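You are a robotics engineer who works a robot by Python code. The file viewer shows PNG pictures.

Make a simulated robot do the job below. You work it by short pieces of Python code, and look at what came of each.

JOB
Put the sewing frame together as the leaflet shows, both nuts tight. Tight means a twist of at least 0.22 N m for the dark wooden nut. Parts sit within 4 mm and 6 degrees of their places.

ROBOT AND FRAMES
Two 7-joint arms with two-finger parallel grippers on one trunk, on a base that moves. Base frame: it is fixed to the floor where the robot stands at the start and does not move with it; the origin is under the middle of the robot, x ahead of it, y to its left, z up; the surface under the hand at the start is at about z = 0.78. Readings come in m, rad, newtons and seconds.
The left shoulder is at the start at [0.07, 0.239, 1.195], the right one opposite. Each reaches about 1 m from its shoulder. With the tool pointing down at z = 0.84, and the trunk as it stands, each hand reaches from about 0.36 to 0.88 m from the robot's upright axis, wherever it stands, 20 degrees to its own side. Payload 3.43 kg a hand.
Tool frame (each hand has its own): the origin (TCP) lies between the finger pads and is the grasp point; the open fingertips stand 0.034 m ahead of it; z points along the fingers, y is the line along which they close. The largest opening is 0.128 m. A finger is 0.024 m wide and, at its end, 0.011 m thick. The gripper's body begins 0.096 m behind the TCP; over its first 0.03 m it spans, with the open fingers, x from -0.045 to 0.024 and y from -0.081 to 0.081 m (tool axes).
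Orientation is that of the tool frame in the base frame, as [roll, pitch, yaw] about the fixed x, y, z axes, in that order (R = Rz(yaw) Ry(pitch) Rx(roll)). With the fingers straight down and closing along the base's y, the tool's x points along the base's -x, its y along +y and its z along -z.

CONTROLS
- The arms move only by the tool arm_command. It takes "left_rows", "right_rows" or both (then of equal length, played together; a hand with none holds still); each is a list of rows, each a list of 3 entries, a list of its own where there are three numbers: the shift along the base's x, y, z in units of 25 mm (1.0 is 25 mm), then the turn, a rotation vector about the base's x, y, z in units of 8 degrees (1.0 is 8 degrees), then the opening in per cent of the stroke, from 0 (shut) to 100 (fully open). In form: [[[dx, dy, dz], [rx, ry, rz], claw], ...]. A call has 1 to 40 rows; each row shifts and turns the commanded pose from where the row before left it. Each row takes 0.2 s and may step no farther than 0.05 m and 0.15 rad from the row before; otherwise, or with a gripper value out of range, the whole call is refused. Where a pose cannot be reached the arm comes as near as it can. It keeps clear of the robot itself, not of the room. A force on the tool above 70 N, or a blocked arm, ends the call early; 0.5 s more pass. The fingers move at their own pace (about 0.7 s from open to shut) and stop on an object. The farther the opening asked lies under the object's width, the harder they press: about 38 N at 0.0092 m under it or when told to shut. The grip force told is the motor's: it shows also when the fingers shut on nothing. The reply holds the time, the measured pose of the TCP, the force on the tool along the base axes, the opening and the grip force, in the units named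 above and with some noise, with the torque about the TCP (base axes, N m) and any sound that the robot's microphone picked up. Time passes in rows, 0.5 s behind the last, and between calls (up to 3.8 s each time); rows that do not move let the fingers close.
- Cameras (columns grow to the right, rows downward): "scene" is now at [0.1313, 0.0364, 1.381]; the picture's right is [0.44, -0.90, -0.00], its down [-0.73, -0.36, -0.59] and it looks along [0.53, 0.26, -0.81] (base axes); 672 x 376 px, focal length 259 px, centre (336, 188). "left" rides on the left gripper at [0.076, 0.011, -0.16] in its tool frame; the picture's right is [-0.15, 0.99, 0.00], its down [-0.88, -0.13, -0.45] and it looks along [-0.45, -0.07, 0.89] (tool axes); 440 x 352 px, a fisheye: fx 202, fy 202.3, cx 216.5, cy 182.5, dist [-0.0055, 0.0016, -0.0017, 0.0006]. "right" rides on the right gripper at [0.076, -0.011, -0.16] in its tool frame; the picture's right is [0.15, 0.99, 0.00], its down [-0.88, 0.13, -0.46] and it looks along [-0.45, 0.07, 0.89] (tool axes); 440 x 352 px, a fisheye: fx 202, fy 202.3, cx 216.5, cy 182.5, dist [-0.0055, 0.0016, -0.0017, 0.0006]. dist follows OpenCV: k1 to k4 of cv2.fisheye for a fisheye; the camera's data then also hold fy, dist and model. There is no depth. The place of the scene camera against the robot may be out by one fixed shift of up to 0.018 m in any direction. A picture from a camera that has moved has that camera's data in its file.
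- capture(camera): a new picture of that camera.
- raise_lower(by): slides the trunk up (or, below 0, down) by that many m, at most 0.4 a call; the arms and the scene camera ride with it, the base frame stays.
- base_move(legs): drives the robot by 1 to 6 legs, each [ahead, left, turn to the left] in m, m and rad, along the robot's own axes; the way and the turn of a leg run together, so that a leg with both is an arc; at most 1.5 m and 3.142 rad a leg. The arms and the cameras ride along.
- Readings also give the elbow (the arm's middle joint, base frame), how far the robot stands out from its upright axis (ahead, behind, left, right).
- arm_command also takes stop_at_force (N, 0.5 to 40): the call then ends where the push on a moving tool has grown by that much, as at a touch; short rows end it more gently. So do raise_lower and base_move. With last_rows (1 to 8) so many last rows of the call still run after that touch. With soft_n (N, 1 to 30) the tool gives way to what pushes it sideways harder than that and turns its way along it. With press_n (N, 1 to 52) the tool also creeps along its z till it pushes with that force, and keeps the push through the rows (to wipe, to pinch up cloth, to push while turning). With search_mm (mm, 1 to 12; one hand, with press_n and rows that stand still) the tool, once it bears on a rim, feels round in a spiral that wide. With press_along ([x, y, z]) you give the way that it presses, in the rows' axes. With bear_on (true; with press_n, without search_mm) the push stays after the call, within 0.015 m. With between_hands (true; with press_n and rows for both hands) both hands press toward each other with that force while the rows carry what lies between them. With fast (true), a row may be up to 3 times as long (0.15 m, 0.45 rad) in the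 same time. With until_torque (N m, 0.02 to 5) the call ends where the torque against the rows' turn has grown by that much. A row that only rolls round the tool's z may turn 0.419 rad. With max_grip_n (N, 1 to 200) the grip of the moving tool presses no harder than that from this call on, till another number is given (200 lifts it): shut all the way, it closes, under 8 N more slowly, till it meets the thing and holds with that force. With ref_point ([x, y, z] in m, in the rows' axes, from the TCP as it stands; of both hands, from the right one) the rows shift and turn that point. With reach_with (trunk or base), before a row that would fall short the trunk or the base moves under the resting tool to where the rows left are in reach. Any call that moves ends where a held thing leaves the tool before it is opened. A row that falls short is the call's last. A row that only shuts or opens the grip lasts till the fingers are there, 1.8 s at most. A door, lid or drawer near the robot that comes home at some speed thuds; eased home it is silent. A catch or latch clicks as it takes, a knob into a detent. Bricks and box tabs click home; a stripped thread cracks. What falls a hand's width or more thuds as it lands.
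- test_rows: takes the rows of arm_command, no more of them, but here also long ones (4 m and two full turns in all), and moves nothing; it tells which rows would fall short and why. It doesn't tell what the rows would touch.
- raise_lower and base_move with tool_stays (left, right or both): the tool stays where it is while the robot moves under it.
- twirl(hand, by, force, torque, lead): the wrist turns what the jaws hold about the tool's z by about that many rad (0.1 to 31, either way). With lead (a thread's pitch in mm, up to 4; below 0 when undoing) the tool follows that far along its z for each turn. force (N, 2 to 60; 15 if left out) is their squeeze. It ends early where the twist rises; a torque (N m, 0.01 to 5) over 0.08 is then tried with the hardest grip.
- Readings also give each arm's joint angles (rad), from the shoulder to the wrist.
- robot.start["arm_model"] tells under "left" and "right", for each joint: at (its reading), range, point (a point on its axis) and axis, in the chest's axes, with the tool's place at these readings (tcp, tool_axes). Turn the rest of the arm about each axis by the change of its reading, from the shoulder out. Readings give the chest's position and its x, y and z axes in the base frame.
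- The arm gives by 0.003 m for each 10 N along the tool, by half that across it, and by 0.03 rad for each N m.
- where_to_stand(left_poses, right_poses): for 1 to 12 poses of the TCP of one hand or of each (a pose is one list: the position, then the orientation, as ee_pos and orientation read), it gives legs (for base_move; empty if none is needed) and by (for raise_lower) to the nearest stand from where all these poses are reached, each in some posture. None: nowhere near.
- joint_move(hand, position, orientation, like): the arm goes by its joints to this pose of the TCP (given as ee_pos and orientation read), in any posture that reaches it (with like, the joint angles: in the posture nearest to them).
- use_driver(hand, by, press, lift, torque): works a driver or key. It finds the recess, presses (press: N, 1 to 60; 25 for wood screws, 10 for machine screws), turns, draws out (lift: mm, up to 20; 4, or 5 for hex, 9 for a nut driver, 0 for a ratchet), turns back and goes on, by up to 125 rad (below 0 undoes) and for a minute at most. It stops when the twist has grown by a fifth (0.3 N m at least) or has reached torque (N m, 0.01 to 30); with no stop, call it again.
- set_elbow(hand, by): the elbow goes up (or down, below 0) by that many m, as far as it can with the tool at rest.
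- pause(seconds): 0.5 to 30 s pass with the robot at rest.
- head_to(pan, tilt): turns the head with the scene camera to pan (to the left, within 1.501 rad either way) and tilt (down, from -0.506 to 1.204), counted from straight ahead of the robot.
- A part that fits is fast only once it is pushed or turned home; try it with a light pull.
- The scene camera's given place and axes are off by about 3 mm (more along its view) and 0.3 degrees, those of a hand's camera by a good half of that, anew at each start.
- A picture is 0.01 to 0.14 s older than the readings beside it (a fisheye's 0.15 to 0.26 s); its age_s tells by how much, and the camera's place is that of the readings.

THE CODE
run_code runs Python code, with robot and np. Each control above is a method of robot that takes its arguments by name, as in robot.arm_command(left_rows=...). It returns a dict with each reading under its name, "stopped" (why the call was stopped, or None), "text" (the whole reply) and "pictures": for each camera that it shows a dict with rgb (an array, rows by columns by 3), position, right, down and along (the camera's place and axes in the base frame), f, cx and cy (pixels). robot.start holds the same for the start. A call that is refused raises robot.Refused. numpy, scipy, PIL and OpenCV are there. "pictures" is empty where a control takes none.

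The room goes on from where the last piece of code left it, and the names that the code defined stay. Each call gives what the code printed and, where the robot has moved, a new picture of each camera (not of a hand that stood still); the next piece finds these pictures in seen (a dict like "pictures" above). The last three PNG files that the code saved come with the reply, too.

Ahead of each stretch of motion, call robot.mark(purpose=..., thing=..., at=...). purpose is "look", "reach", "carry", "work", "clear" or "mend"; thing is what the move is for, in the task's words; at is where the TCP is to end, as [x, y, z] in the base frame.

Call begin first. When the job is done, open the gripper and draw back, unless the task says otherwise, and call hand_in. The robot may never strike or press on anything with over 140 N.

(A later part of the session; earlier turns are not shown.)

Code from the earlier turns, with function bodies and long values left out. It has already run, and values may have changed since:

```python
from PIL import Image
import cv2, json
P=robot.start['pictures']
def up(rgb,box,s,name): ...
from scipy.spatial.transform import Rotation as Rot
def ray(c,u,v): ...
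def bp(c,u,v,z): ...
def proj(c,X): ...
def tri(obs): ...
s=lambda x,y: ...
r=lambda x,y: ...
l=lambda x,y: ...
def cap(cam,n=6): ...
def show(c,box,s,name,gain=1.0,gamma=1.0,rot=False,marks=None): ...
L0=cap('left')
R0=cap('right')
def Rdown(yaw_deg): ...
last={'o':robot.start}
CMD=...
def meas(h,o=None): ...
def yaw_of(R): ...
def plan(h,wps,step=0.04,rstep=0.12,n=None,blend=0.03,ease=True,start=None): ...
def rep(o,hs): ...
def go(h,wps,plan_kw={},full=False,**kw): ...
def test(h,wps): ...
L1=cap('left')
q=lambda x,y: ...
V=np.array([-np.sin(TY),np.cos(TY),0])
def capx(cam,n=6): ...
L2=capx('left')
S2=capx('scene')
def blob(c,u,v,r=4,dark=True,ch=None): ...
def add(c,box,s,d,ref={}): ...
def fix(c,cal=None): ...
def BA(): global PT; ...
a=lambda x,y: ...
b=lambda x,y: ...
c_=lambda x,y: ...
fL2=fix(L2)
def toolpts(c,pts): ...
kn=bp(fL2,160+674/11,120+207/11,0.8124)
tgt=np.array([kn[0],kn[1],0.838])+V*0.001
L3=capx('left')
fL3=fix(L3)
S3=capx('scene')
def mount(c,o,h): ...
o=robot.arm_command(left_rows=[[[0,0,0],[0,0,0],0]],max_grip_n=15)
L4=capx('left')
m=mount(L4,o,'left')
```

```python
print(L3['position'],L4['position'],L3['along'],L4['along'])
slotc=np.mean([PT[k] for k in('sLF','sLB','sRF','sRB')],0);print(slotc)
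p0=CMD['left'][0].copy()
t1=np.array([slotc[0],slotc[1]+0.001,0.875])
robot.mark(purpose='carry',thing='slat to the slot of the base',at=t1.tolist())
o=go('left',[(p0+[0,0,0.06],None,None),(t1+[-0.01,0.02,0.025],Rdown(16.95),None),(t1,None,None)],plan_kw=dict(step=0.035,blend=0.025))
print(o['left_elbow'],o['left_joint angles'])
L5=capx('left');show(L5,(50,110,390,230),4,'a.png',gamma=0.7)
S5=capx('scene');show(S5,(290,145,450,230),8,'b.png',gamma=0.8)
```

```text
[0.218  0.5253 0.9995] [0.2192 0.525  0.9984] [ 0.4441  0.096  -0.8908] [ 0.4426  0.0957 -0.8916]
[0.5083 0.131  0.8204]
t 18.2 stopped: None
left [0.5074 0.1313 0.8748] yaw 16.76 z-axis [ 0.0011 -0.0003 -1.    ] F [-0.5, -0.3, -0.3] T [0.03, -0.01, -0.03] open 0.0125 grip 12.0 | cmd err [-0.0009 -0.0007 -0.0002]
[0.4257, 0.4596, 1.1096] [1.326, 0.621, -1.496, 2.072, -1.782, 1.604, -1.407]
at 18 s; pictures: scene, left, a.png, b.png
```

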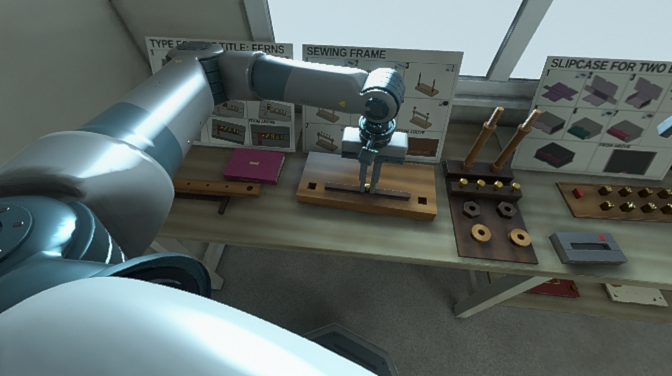

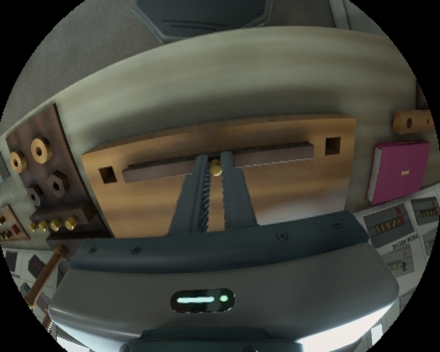

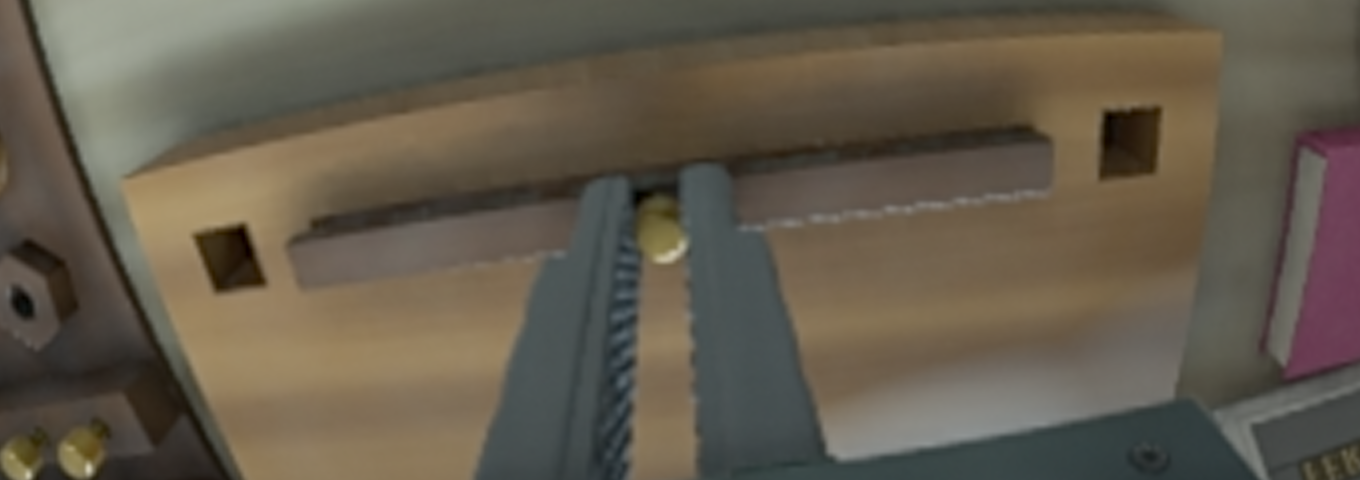

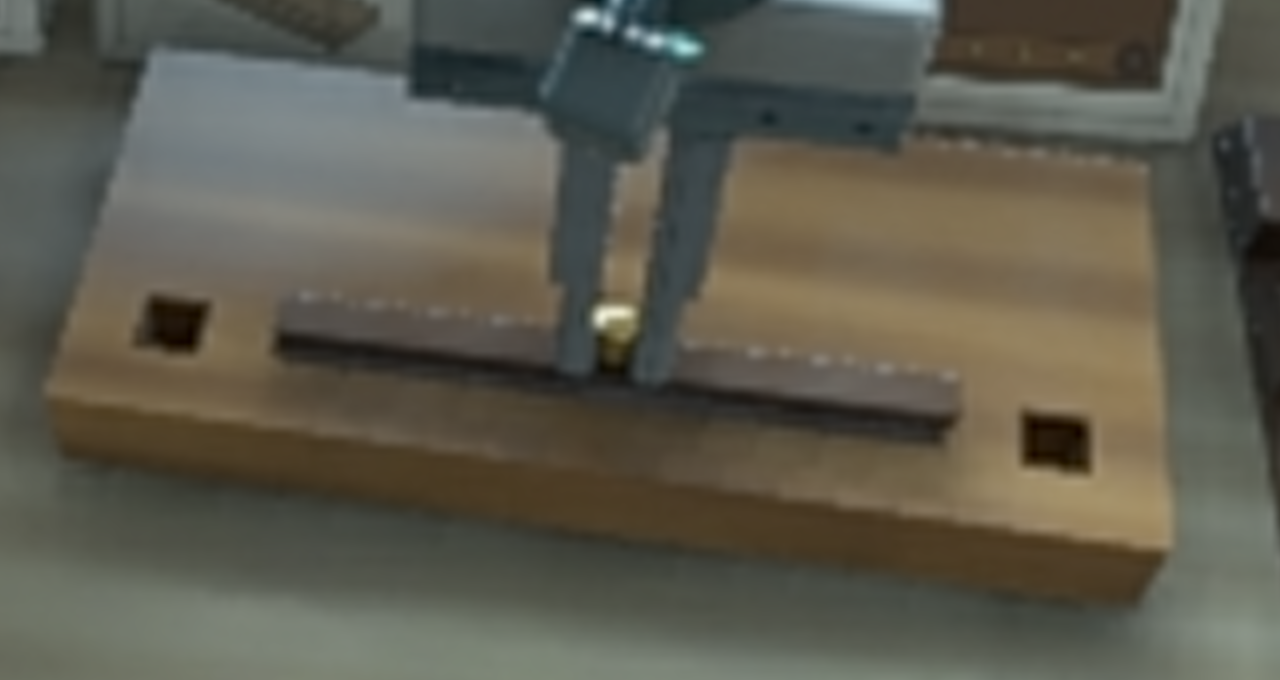

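```python
def axes(yaw):
    a=np.radians(yaw);return np.array([np.cos(a),np.sin(a),0]),np.array([-np.sin(a),np.cos(a),0])
def sample(c,X):
    uv=proj(c,X).astype(np.float32)
    return cv2.remap(np.asarray(c['rgb'],np.float32),uv[...,0],uv[...,1],cv2.INTER_CUBIC)
def rect(c,ctr,yaw,hw,hh,res=0.0002,name=None,gamma=0.7,grid=0.005,marks=None):
    """top view on the level plane through ctr; right = -v, up = +u"""
    u,v=axes(yaw);xs=np.arange(-hw,hw,res);ys=np.arange(-hh,hh,res)
    X=np.array(ctr)-xs[None,:,None]*v-ys[:,None,None]*u
    im=(255*np.clip(sample(c,X)/255,0,1)**gamma).astype(np.uint8).copy()
    cx,cy=int(round(hw/res)),int(round(hh/res))
    if grid:
        for i in range(-int(hw/grid),int(hw/grid)+1):
            for j in range(-int(hh/grid),int(hh/grid)+1):
                cv2.circle(im,(int(round(cx+i*grid/res)),int(round(cy+j*grid/res))),3 if i==0 and j==0 else 1,(255,0,0) if i==0 or j==0 else (0,200,255),-1)
    if name: Image.fromarray(im).save(name)
    return im
def edge(c,A,B,n,span=0.003,N=20,pol=0,ch=None):
    """offsets along n of the strongest edge near segment AB"""
    ts=np.linspace(0,1,N);ds=np.arange(-span,span+1e-9,0.0001)
    X=(np.array(A)[None]*(1-ts[:,None])+np.array(B)[None]*ts[:,None])[:,None,:]+ds[None,:,None]*np.array(n)
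    a=sample(c,X);g=a.mean(2) if ch is None else ch(a)
    g=cv2.GaussianBlur(g,(0,0),sigmaX=3,sigmaY=0.01)
    d=np.gradient(g.mean(0));d=np.abs(d) if pol==0 else d*pol
    i=np.argmax(d);w=np.clip(d-0.6*d[i],0,None)*(np.abs(ds-ds[i])<0.0015)
    return (w*ds).sum()/w.sum()
def square(c,ctr,yaw,half,ch=None):
    u,v=axes(yaw);ctr=np.array(ctr,float)
    for it in range(2):
        e=[edge(c,ctr+n*half-t*half*0.6,ctr+n*half+t*half*0.6,n,pol=1,ch=ch) for n,t in((u,v),(-u,v),(v,u),(-v,u))]
        ctr=ctr+u*(e[0]-e[1])/2+v*(e[2]-e[3])/2
    return ctr,(2*half+e[0]+e[1],2*half+e[2]+e[3])
fL5=fix(L5)
hl,sl=square(fL5,PT['hL'],16.8,0.01);hr,sr=square(fL5,PT['hR'],16.8,0.01)
d=hl-hr;by=np.degrees(np.arctan2(-d[0],d[1]));bc=(hl+hr)/2
print(hl,sl,hr,sr,np.linalg.norm(d),by,bc)
zs=0.799+(L5['position'][2]-(L3['position'][2]+L4['position'][2])/2);print(zs)
rect(fL5,bc,by,0.17,0.03,0.00025,'a.png',grid=0.01)
rect(fL5,[bc[0],bc[1],zs],by,0.17,0.03,0.00025,'b.png',grid=0.01)
u,v=axes(by);sc=np.array([bc[0],bc[1],zs])
wood=lambda a:a[...,0]-a[...,2]
for s_ in(-0.09,-0.05,0.05,0.09):
    print(s_,'back',edge(fL5,sc+u*0.0075+v*(s_-0.015),sc+u*0.0075+v*(s_+0.015),u,pol=1),edge(fL5,sc+u*0.0075+v*(s_-0.015),sc+u*0.0075+v*(s_+0.015),u,pol=1,ch=wood),'front',edge(fL5,sc-u*0.0075+v*(s_-0.015),sc-u*0.0075+v*(s_+0.015),u,pol=1),'slot front',edge(fL5,bc-u*0.0078+v*(s_-0.015),bc-u*0.0078+v*(s_+0.015),u,pol=-1))
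for sg in(1,-1): print('end',sg,edge(fL5,sc+v*sg*0.109-u*0.004,sc+v*sg*0.109+u*0.004,v*sg,pol=1,ch=wood))
```

```text
[0.469  0.271  0.8204] (np.float64(0.022329384177952324), np.float64(0.022427178045395898)) [ 0.5505 -0.0061  0.8204] (np.float64(0.022526464229451777), np.float64(0.02223316894436806)) 0.28887016932513315 16.400974762664486 [0.5098 0.1324 0.8204]
0.8363499999999999
-0.09 back 0.0006354462528245951 0.0006326025087726875 front 0.00040733929928279884 slot front -0.0008344545193600962
-0.05 back -0.00046855343949361026 0.0007241819929208725 front 0.0002203373438616853 slot front -0.0008819132154132816
0.05 back -0.0015578940172002891 0.000747855458233902 front -0.0002161807449457326 slot front -0.0006672822699182377
0.09 back -0.0017677486121244672 0.0005600597724464056 front -0.0005662022780693795 slot front -0.0008763623440092259
end 1 0.00030779536341008873
end -1 0.0019158442804952662
at 18 s; pictures: a.png, b.png
```

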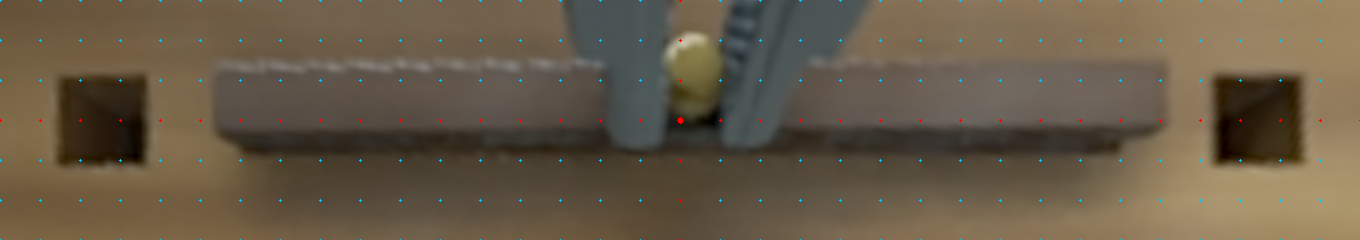

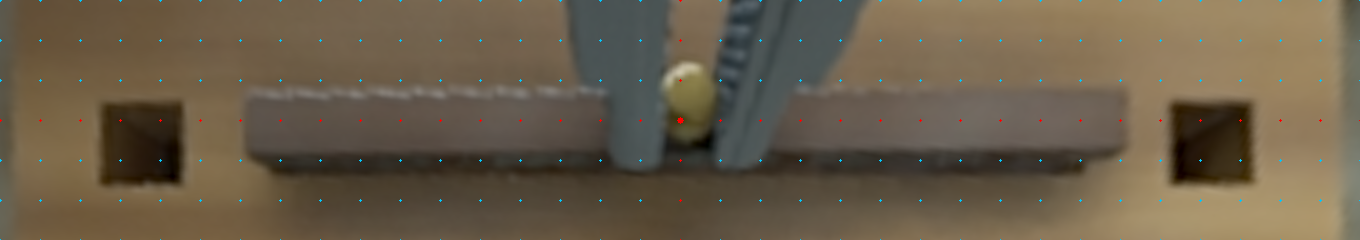

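```python
p=CMD['left'][0]+v*0.0014
robot.mark(purpose='carry',thing='slat into the slot',at=[p[0],p[1],0.857])
o=go('left',[([p[0],p[1],0.870],None,None),([p[0],p[1],0.855],None,None)],plan_kw=dict(step=0.003,blend=0.001,ease=False),stop_at_force=3)
L6=capx('left');fL6=fix(L6)
hl,sl=square(fL6,hl,by,0.011);hr,sr=square(fL6,hr,by,0.011);d=hl-hr;by6=np.degrees(np.arctan2(-d[0],d[1]));bc6=(hl+hr)/2
print(bc6,by6,np.linalg.norm(d),L6['position'])
rect(fL6,bc6,by6,0.17,0.03,0.00025,'a.png',grid=0.01)
S6=capx('scene');show(S6,(290,165,450,215),8,'b.png',gamma=0.8)
```

```text
t 19.8 stopped: stopped in row 6 (left hand): the force on the tool changed by as much as was asked; the commanded pose now lies on the row's line, as far along as the tool got
left [0.5085 0.1331 0.8649] yaw 16.71 z-axis [ 0.0007 -0.0025 -1.    ] F [0.3, -0.6, -1.2] T [0.01, 0.01, 0.02] open 0.0125 grip 12.2 | cmd err [ 0.0006 -0.0002  0.0099]
time_s: 19.8
left_ee_pos: [0.5085, 0.1331, 0.8649]
left_orientation: [-3.139, 0.0, -2.85]
left_force: [0.3, -0.6, -1.2]
left_torque: [0.01, 0.01, 0.02]
left_opening: 0.0125
left_grasp_force: 12.2
left_joint angles: [1.312, 0.623, -1.503, 2.066, -1.799, 1.593, -1.417]
left_elbow: [0.4253, 0.4636, 1.1035]
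right_ee_pos: [0.6424, -0.3684, 1.1239]
right_orientation: [3.14, -0.001, 3.141]
right_force: [-0.6, 0.1, 0.3]
right_torque: [0.0, 0.03, 0.03]
right_opening: 0.1282
right_grasp_force: 0.1
right_joint angles: [1.611, 0.831, -1.164, 1.511, -1.569, 2.005, -2.454]
right_elbow: [0.3784, -0.5365, 1.219]
left joints allow a turn about the tool's z of: [1.571, -4.538]
trunk travel left (down, up): [-0.675, 0.265]
robot x, y, heading: [-0.0004, 0.0011, 0.001]
stands out: [0.701, 0.299, 0.532, 0.62]
chest position: [0.005, -0.0005, 1.1942]
chest axes: [[1.0, 0.0, -0.0044], [0.0, 1.0, 0.0006], [0.0044, -0.0006, 1.0]]
head pan, tilt: [0.459, 0.937]
stopped in row 6 (left hand): the force on the tool changed by as much as was asked; the commanded pose now lies on the row's line, as far along as the tool got
[0.51   0.1315 0.8204] 16.719065130297473 0.2887962757471584 [0.4312 0.1218 1.0263]
at 20 s; pictures: scene, left, a.png, b.png
```

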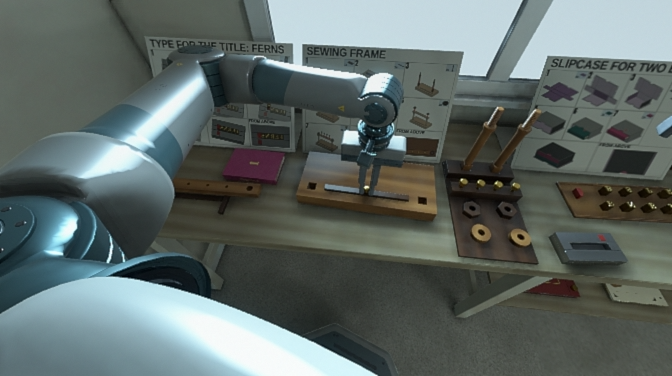

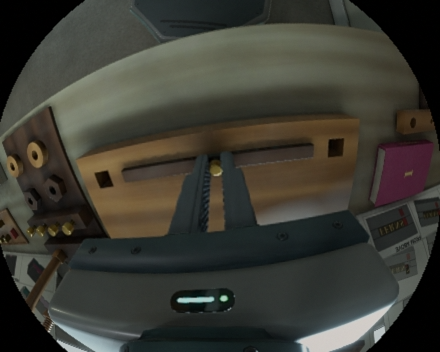

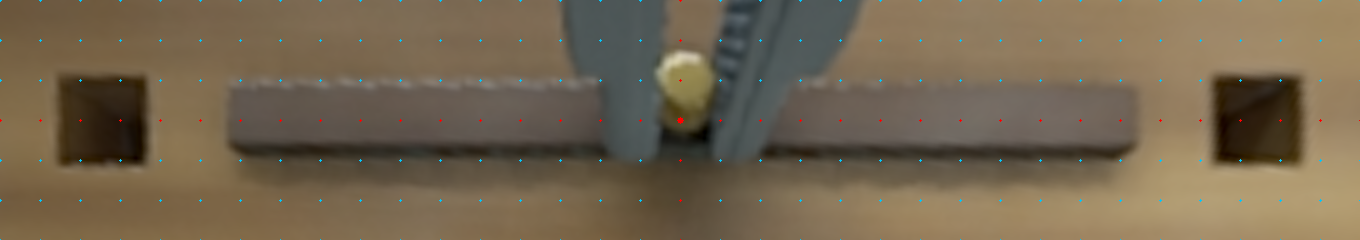

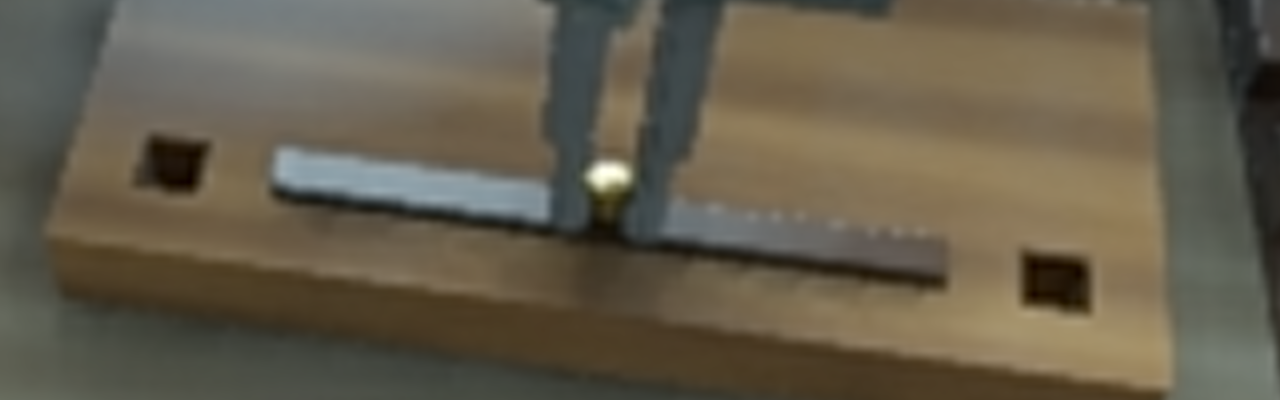

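```python
rows=[[((u*0.0007+v*0.0003)/0.025).tolist(),[0,0,0],0],[((u*0.0006+v*0.0002)/0.025).tolist(),[0,0,0],0]]+[[[0,0,-0.0015/0.025],[0,0,0],0]]*6
o=robot.arm_command(left_rows=rows,stop_at_force=4);last['o']=o;CMD['left'][:2]=meas('left');rep(o,['left'])
L7=capx('left');fL7=fix(L7)
hl,sl=square(fL7,hl,by,0.011);hr,sr=square(fL7,hr,by,0.011);d=hl-hr;by6=np.degrees(np.arctan2(-d[0],d[1]));bc6=(hl+hr)/2
print(bc6,by6,np.linalg.norm(d),L7['position'])
rect(fL7,bc6,by6,0.17,0.03,0.00025,'a.png',grid=0.01)
S6=capx('scene');show(S6,(290,165,450,215),8,'b.png',gamma=0.8)
```

```text
t 21.5 stopped: stopped in row 6 (left hand): the force on the tool changed by as much as was asked; the commanded pose now lies on the row's line, as far along as the tool got
left [0.5094 0.133  0.8651] yaw 16.71 z-axis [ 0.0007 -0.0025 -1.    ] F [0.5, -0.8, -0.2] T [-0.07, 0.0, -0.03] open 0.0125 grip 12.6 | cmd err [0. 0. 0.]
[0.5095 0.1321 0.8204] 16.707123216961296 0.28769391591095783 [0.4327 0.1237 1.0249]
at 22 s; pictures: scene, a.png, b.png
```

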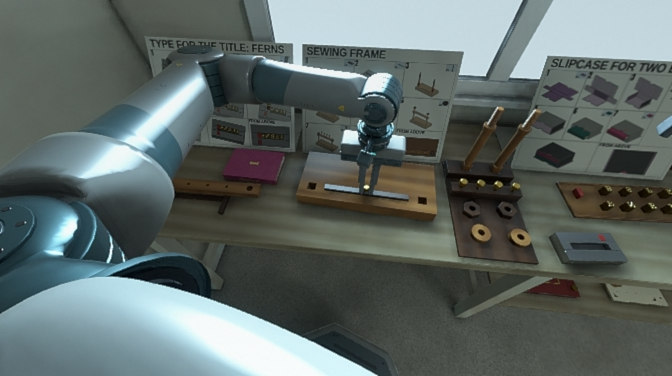

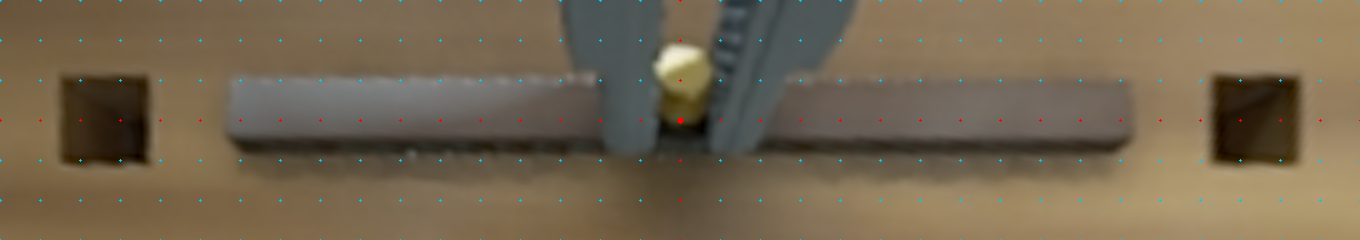

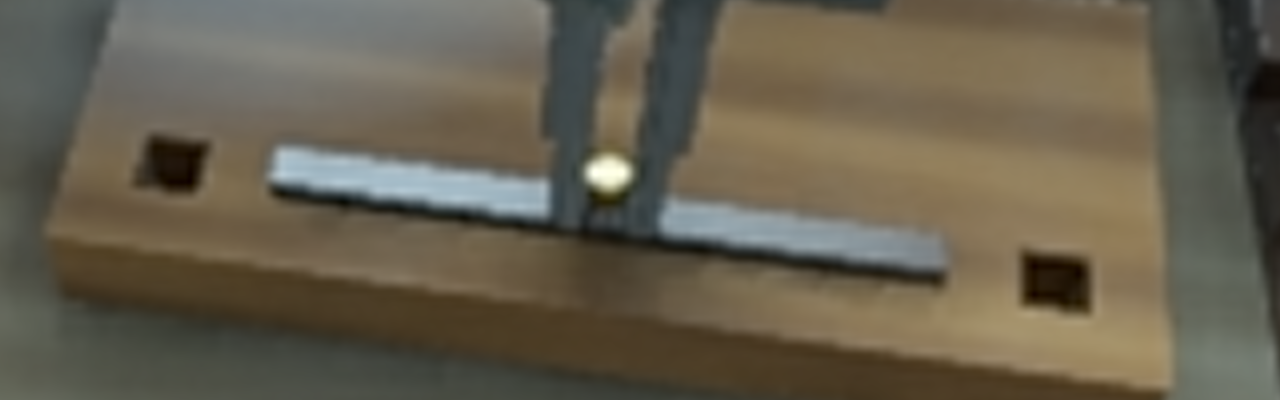

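```python
def ends(c,ctr,yaw):
    u,v=axes(yaw)
    return np.hstack([rect(c,ctr+v*s_,yaw,0.022,0.02,0.0001,grid=0.004,gamma=0.55) for s_ in (0.112,0,-0.112)])
Image.fromarray(np.vstack([ends(fL5,bc,by),ends(fL6,np.array([0.51,0.1315,0.8204]),16.72),ends(fL7,bc6,by6)])).save('a.png')
fL0=fix(L0);h0l,s0=square(fL0,PT['hL'],16.8,0.011);print(h0l,s0)
u,v=axes(16.8);c0=np.mean([PT[k] for k in('sLF','sLB','sRF','sRB')],0)
for cc,nm in((fL0,'L0'),(fix(S2),'S2'),(fix(R0),'R0')):
    print(nm,[ (round(1e3*(0.008+edge(cc,c0+u*0.008+v*(s_-0.03),c0+u*0.008+v*(s_+0.03),u,pol=1,ch=wood)),2),round(1e3*(-0.008+edge(cc,c0-u*0.008+v*(s_-0.03),c0-u*0.008+v*(s_+0.03),u,pol=-1,ch=wood)),2)) for s_ in(-0.07,0,0.07)])
    print([round(1e3*(0.11+edge(cc,c0+v*sg*0.11-u*0.004,c0+v*sg*0.11+u*0.004,v*sg,pol=1)),2) for sg in(1,-1)],[ (square(cc,PT[k],16.8,0.011)[0]-c0)@np.c_[u,v] for k in('hL','hR')])
rect(fL0,c0,16.8,0.17,0.03,0.00025,'b.png',grid=0.01)
```

```text
[0.467  0.2694 0.8204] (np.float64(0.02196348406525664), np.float64(0.022252385372000492))
L0 [(np.float64(7.5), np.float64(-8.38)), (np.float64(7.49), np.float64(-8.21)), (np.float64(7.7), np.float64(-8.11))]
[np.float64(109.83), np.float64(110.39)] [array([0.0004, 0.1444]), array([-0.0007, -0.1451])]
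S2 [(np.float64(6.56), np.float64(-7.41)), (np.float64(6.45), np.float64(-6.9)), (np.float64(6.71), np.float64(-6.89))]
[np.float64(109.84), np.float64(109.56)] [array([0.0006, 0.1449]), array([ 0.0002, -0.1443])]
R0 [(np.float64(7.83), np.float64(-6.9)), (np.float64(7.17), np.float64(-8.16)), (np.float64(8.76), np.float64(-7.4))]
[np.float64(110.96), np.float64(110.86)] [array([0.    , 0.1469]), array([-0.0003, -0.1451])]
at 22 s; pictures: a.png, b.png
```

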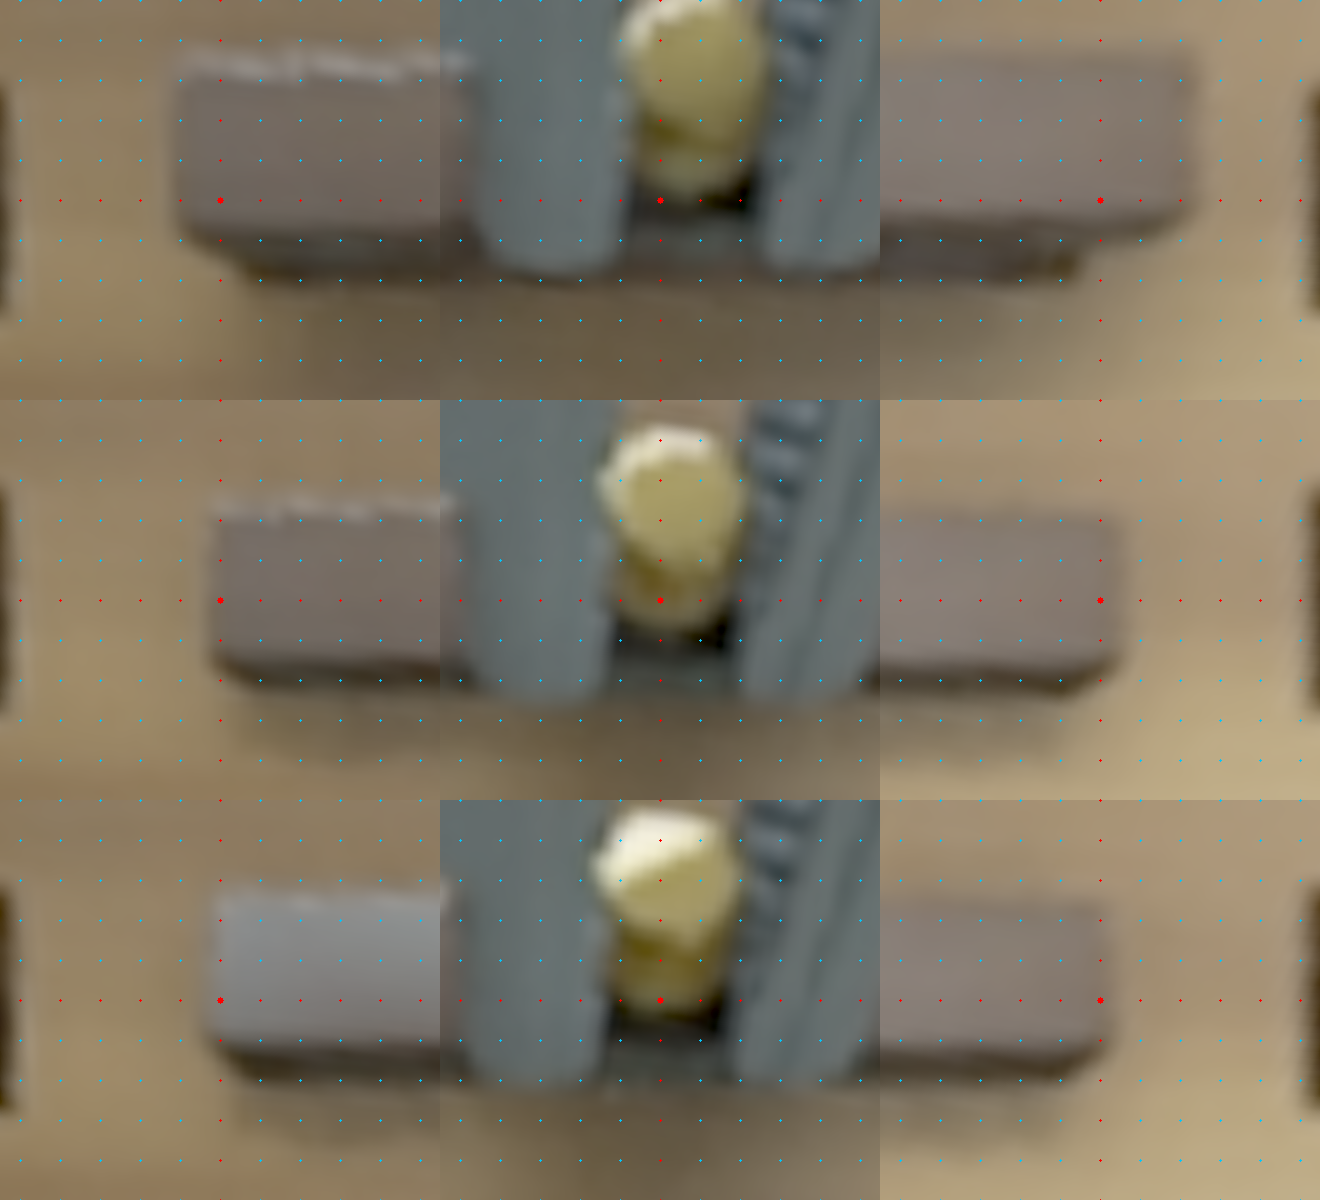

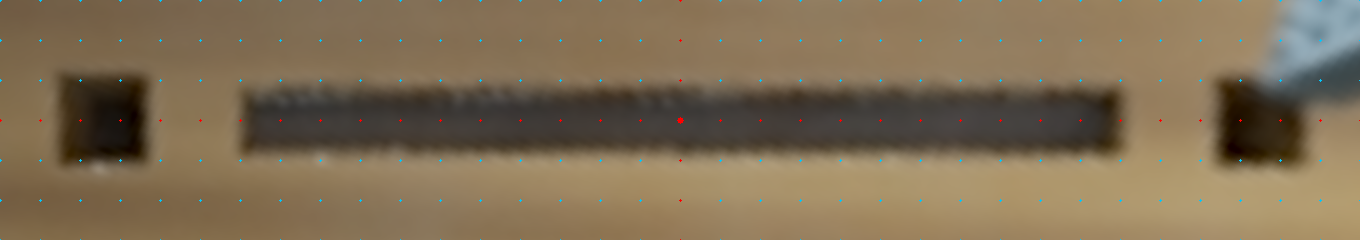

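```python
def row(d=(0,0,0),r_deg=(0,0,0),g=0): return [(np.array(d,float)/0.025).tolist(),(np.array(r_deg,float)/8).tolist(),g]
Z=np.array([0,0,1.])
robot.mark(purpose='mend',thing='slat caught on the rim of the slot',at=[0.508,0.132,0.858])
rows=[row(Z*0.001),row(u*0.0005,-v*2.5+Z*0.1),row(u*0.0005,-v*2.5+Z*0.1),row()]+[row(-Z*0.0015)]*7
o=robot.arm_command(left_rows=rows,stop_at_force=3,ref_point=(-0.002*u-0.0445*Z).tolist());last['o']=o;CMD['left'][:2]=meas('left');rep(o,['left'])
L8=capx('left');fL8=fix(L8)
hl,sl=square(fL8,hl,by,0.011);hr,sr=square(fL8,hr,by,0.011);d=hl-hr;by8=np.degrees(np.arctan2(-d[0],d[1]));bc8=(hl+hr)/2
print(bc8,by8,np.linalg.norm(d),L8['position'])
Image.fromarray(np.vstack([ends(fL7,bc6,by6),ends(fL8,bc8,by8)])).save('a.png')
S6=capx('scene');show(S6,(290,165,450,215),8,'b.png',gamma=0.8)
```

```text
t 23.4 stopped: stopped in row 7 (left hand): the force on the tool changed by as much as was asked; the commanded pose now lies on the row's line, as far along as the tool got
left [0.5051 0.1321 0.866 ] yaw 17.13 z-axis [ 0.0817  0.03   -0.9962] F [0.5, 0.9, -1.3] T [0.01, 0.01, 0.02] open 0.0125 grip 12.0 | cmd err [0. 0. 0.]
[0.509  0.132  0.8204] 16.64726238537835 0.28581866119844673 [0.4161 0.117  1.0169]
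at 23 s; pictures: scene, left, a.png, b.png
```

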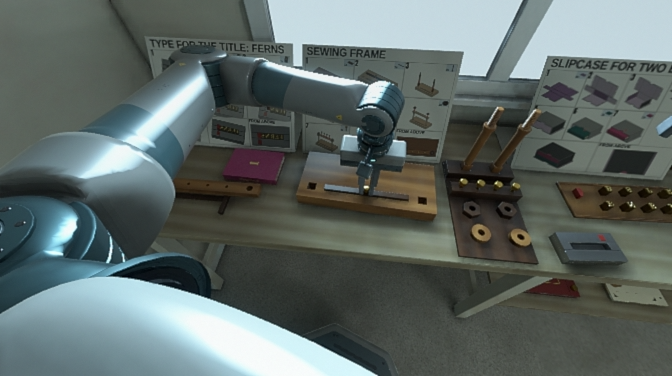

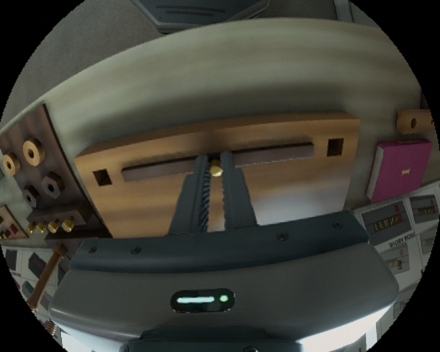

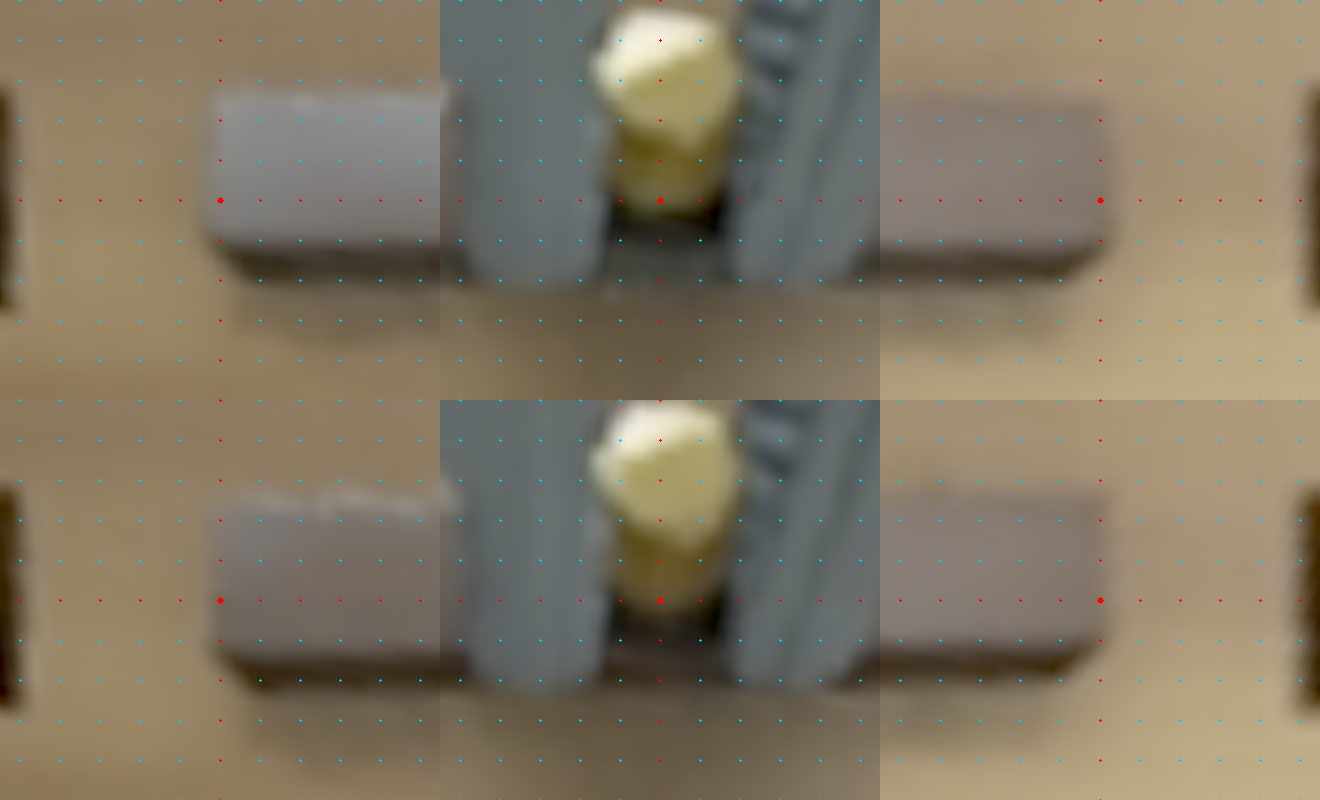

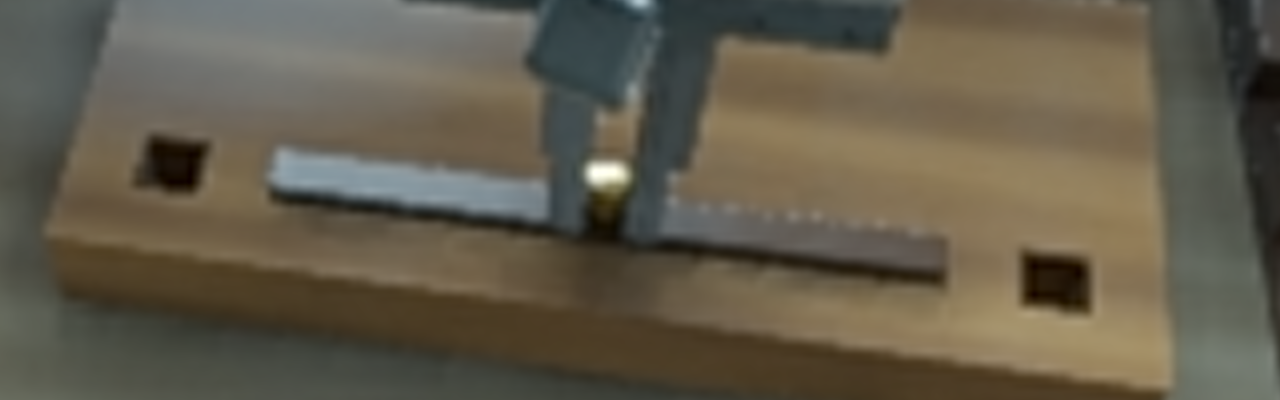

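```python
HS=0.2893
def regbase(c,hl,hr,yaw):
    """shift the camera so that the two square holes have their true spacing; returns camera, centre, yaw"""
    c=dict(c)
    for it in range(2):
        hl,_=square(c,hl,yaw,0.011);hr,_=square(c,hr,yaw,0.011);d=hl-hr
        k=HS/np.linalg.norm(d);p=np.array(c['position']);h=p[2]-hl[2]
        foot=np.array([p[0],p[1],hl[2]]);c['position']=foot+Z*h*k
        hl=foot+(hl-foot)*k;hr=foot+(hr-foot)*k;yaw=np.degrees(np.arctan2(-d[0],d[1]))
    return c,(hl+hr)/2,yaw
ss=(0.1,0.08,0.06,0.04,-0.04,-0.06,-0.08,-0.1)
ims=[]
for nm,cc in (('L5',fL5),('L6',fL6),('L7',fL7),('L8',fL8)):
    c2,b2,y2=regbase(cc,hl,hr,16.7);u2,v2=axes(y2);rel=c2['position']-b2
    print(nm,'cam',round(rel@u2,4),round(rel@v2,4),round(rel[2],4),'yaw',round(y2,2))
    print(' low',np.array([1e3*(-0.0085+edge(c2,b2-u2*0.0085+v2*(s_-0.008),b2-u2*0.0085+v2*(s_+0.008),u2,span=0.0025,pol=-1,ch=lambda a:a[...,0])) for s_ in ss]).round(1))
    print(' top',np.array([1e3*(-0.0045+edge(c2,b2-u2*0.0045+v2*(s_-0.008),b2-u2*0.0045+v2*(s_+0.008),u2,span=0.003,pol=1,ch=lambda a:a[...,2])) for s_ in ss]).round(1))
    print(' back',np.array([1e3*(0.011+edge(c2,b2+u2*0.011+v2*(s_-0.008),b2+u2*0.011+v2*(s_+0.008),u2,span=0.005,pol=1,ch=wood)) for s_ in ss]).round(1))
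    u0=0.007 if nm=='L5' else 0.003
    print(' ends',[round(1e3*(0.116+edge(c2,b2+v2*sg*0.116+u2*(u0-0.004),b2+v2*sg*0.116+u2*(u0+0.004),v2*sg,span=0.008,pol=1,ch=wood)),1) for sg in(1,-1)])
    ims.append(rect(c2,b2,y2,0.165,0.02,0.00025,grid=0,gamma=0.55))
im=np.vstack(ims);Image.fromarray(cv2.resize(im,None,fx=1,fy=2,interpolation=cv2.INTER_CUBIC)).save('a.png')
```

```text
L5 cam -0.0781 0.0118 0.2157 yaw 16.4
 low [-8.7 -8.6 -8.5 -8.5 -8.7 -8.7 -8.7 -8.6]
 top [-2.7 -2.5 -2.5 -6.  -2.2 -2.3 -2.2 -2.1]
 back [14.7 14.8 14.8 14.9  6.7 14.8 14.7 14.7]
 ends [np.float64(117.3), np.float64(121.9)]
L6 cam -0.078 0.0134 0.2057 yaw 16.72
 low [-9.2 -9.5 -9.4 -9.6 -9.8 -9.8 -9.8 -9.8]
 top [-5.7 -5.5 -5.7 -5.6 -6.  -6.1 -6.2 -6.3]
 back [10.4 10.5 10.3 10.3  9.1  9.5  9.2  9.1]
 ends [np.float64(113.7), np.float64(114.7)]
L7 cam -0.076 0.0141 0.2051 yaw 16.71
 low [-8.6 -8.6 -8.2 -8.5 -8.6 -8.6 -8.6 -8.6]
 top [-4.1 -3.9 -4.1 -4.1 -4.4 -4.5 -4.6 -4.7]
 back [10.9 11.  11.  11.1 10.4 10.7 10.4 10.3]
 ends [np.float64(113.9), np.float64(113.9)]
L8 cam -0.0941 0.0124 0.1984 yaw 16.65
 low [-9.5 -9.4 -9.2 -9.2 -8.9 -8.7 -8.7 -8.6]
 top [-5.2 -5.  -5.  -4.8 -4.6 -4.6 -4.5 -4.4]
 back [10.7 10.9 11.4 11.4 10.9 11.3 11.1 11.1]
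 ends [np.float64(114.5), np.float64(114.2)]
at 23 s; pictures: a.png
```

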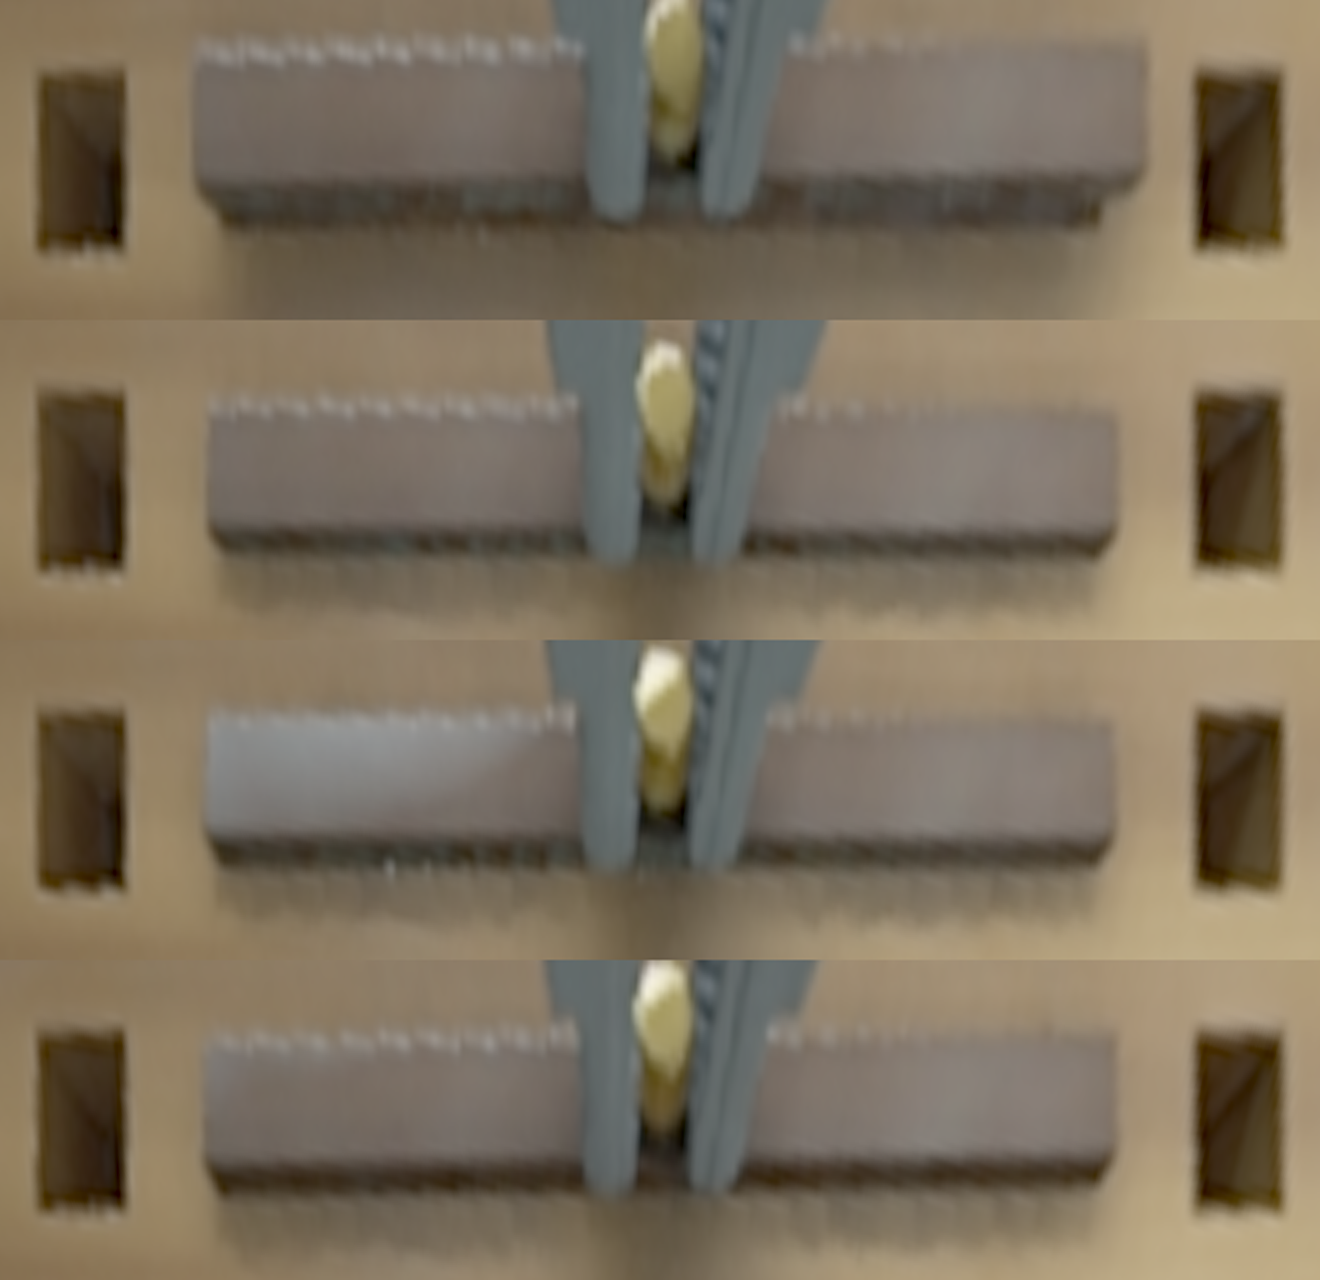

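```python
rows=[row(Z*0.0008),row(u*0.0012,-Z*0.22),row()]
o=robot.arm_command(left_rows=rows,max_grip_n=30,ref_point=(0.002*u-0.0445*Z).tolist());last['o']=o;CMD['left'][:2]=meas('left');rep(o,['left'])
def slatchk(cc):
    c2,b2,y2=regbase(cc,hl,hr,16.7);u2,v2=axes(y2);rel=c2['position']-b2
    print('cam',round(rel@u2,4),round(rel@v2,4),round(rel[2],4),'yaw',round(y2,2))
    print(' low',np.array([1e3*(-0.0085+edge(c2,b2-u2*0.0085+v2*(s_-0.008),b2-u2*0.0085+v2*(s_+0.008),u2,span=0.0025,pol=-1,ch=lambda a:a[...,0])) for s_ in ss]).round(1))
    print(' top',np.array([1e3*(-0.0045+edge(c2,b2-u2*0.0045+v2*(s_-0.008),b2-u2*0.0045+v2*(s_+0.008),u2,span=0.003,pol=1,ch=lambda a:a[...,2])) for s_ in ss]).round(1))
    print(' back',np.array([1e3*(0.011+edge(c2,b2+u2*0.011+v2*(s_-0.008),b2+u2*0.011+v2*(s_+0.008),u2,span=0.005,pol=1,ch=wood)) for s_ in ss]).round(1))
    print(' ends',[round(1e3*(0.116+edge(c2,b2+v2*sg*0.116+u2*(-0.001),b2+v2*sg*0.116+u2*(0.007),v2*sg,span=0.008,pol=1,ch=wood)),1) for sg in(1,-1)])
    im=rect(c2,b2,y2,0.165,0.02,0.00025,grid=0,gamma=0.55);Image.fromarray(cv2.resize(im,None,fx=1,fy=2,interpolation=cv2.INTER_CUBIC)).save('a.png')
L9=capx('left');slatchk(fix(L9))
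```

```text
t 24.9 stopped: None
left [0.5072 0.1333 0.8664] yaw 17.13 z-axis [ 0.0817  0.03   -0.9962] F [-0.4, -1.2, -0.7] T [-0.07, 0.0, 0.02] open 0.0122 grip 26.3 | cmd err [0. 0. 0.]
cam -0.0923 0.0116 0.1992 yaw 16.75
 low [-8.5 -8.6 -8.5 -8.5 -8.6 -8.6 -8.7 -8.7]
 top [-3.3 -3.1 -3.  -2.9 -2.8 -2.9 -2.9 -2.8]
 back [12.4 12.8 13.2 13.2 12.4 13.  12.7 12.7]
 ends [np.float64(114.2), np.float64(115.2)]
at 25 s; pictures: scene, a.png
```

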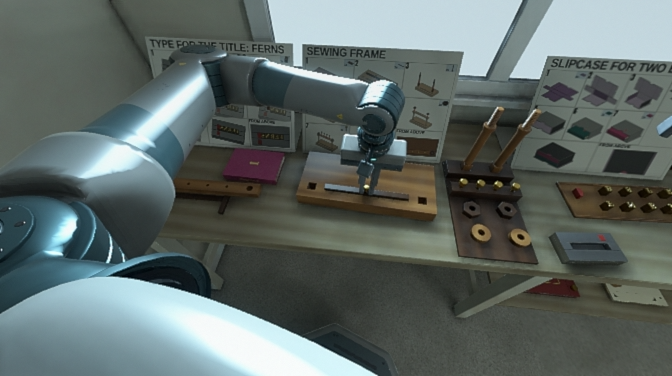

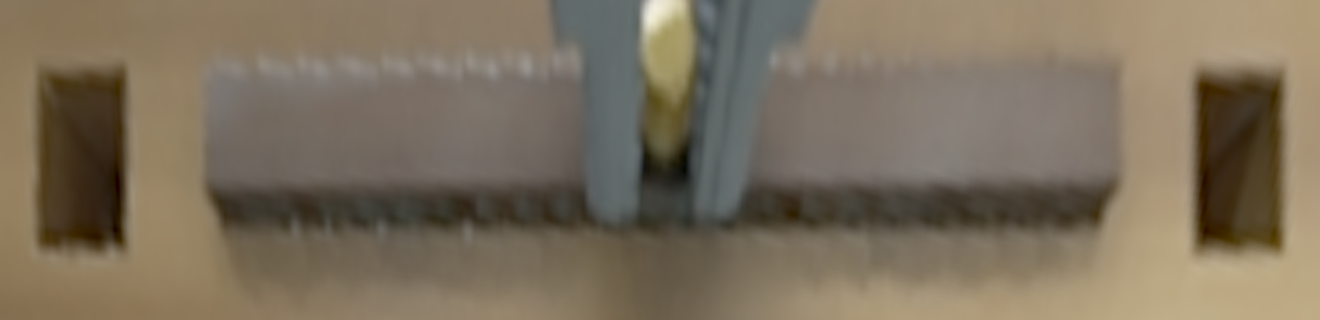

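```python
robot.mark(purpose='carry',thing='slat into the slot',at=[0.507,0.133,0.858])
rows=[row(-u*0.0003-Z*0.001)]+[row(-Z*0.0015)]*8
o=robot.arm_command(left_rows=rows,stop_at_force=4);last['o']=o;CMD['left'][:2]=meas('left');rep(o,['left'])
L10=capx('left');slatchk(fix(L10))
S6=capx('scene');show(S6,(290,165,450,215),8,'b.png',gamma=0.8)
```

```text
t 27.3 stopped: stopped in row 9 (left hand): the force on the tool changed by as much as was asked; the commanded pose now lies on the row's line, as far along as the tool got
left [0.5069 0.1321 0.8578] yaw 16.64 z-axis [ 0.0799  0.0222 -0.9966] F [-1.3, -2.7, -1.2] T [-0.17, 0.02, 0.02] open 0.0122 grip 26.0 | cmd err [0. 0. 0.]
cam -0.0915 0.0137 0.1906 yaw 16.68
 low [-8.5 -8.6 -8.6 -8.6 -8.5 -8.5 -8.5 -8.5]
 top [-6.3 -6.3 -6.1 -6.1 -6.2 -6.2 -6.1 -6. ]
 back [8.5 8.6 8.7 8.8 8.6 8.6 8.3 8.4]
 ends [np.float64(110.3), np.float64(110.3)]
at 27 s; pictures: scene, left, a.png, b.png
```

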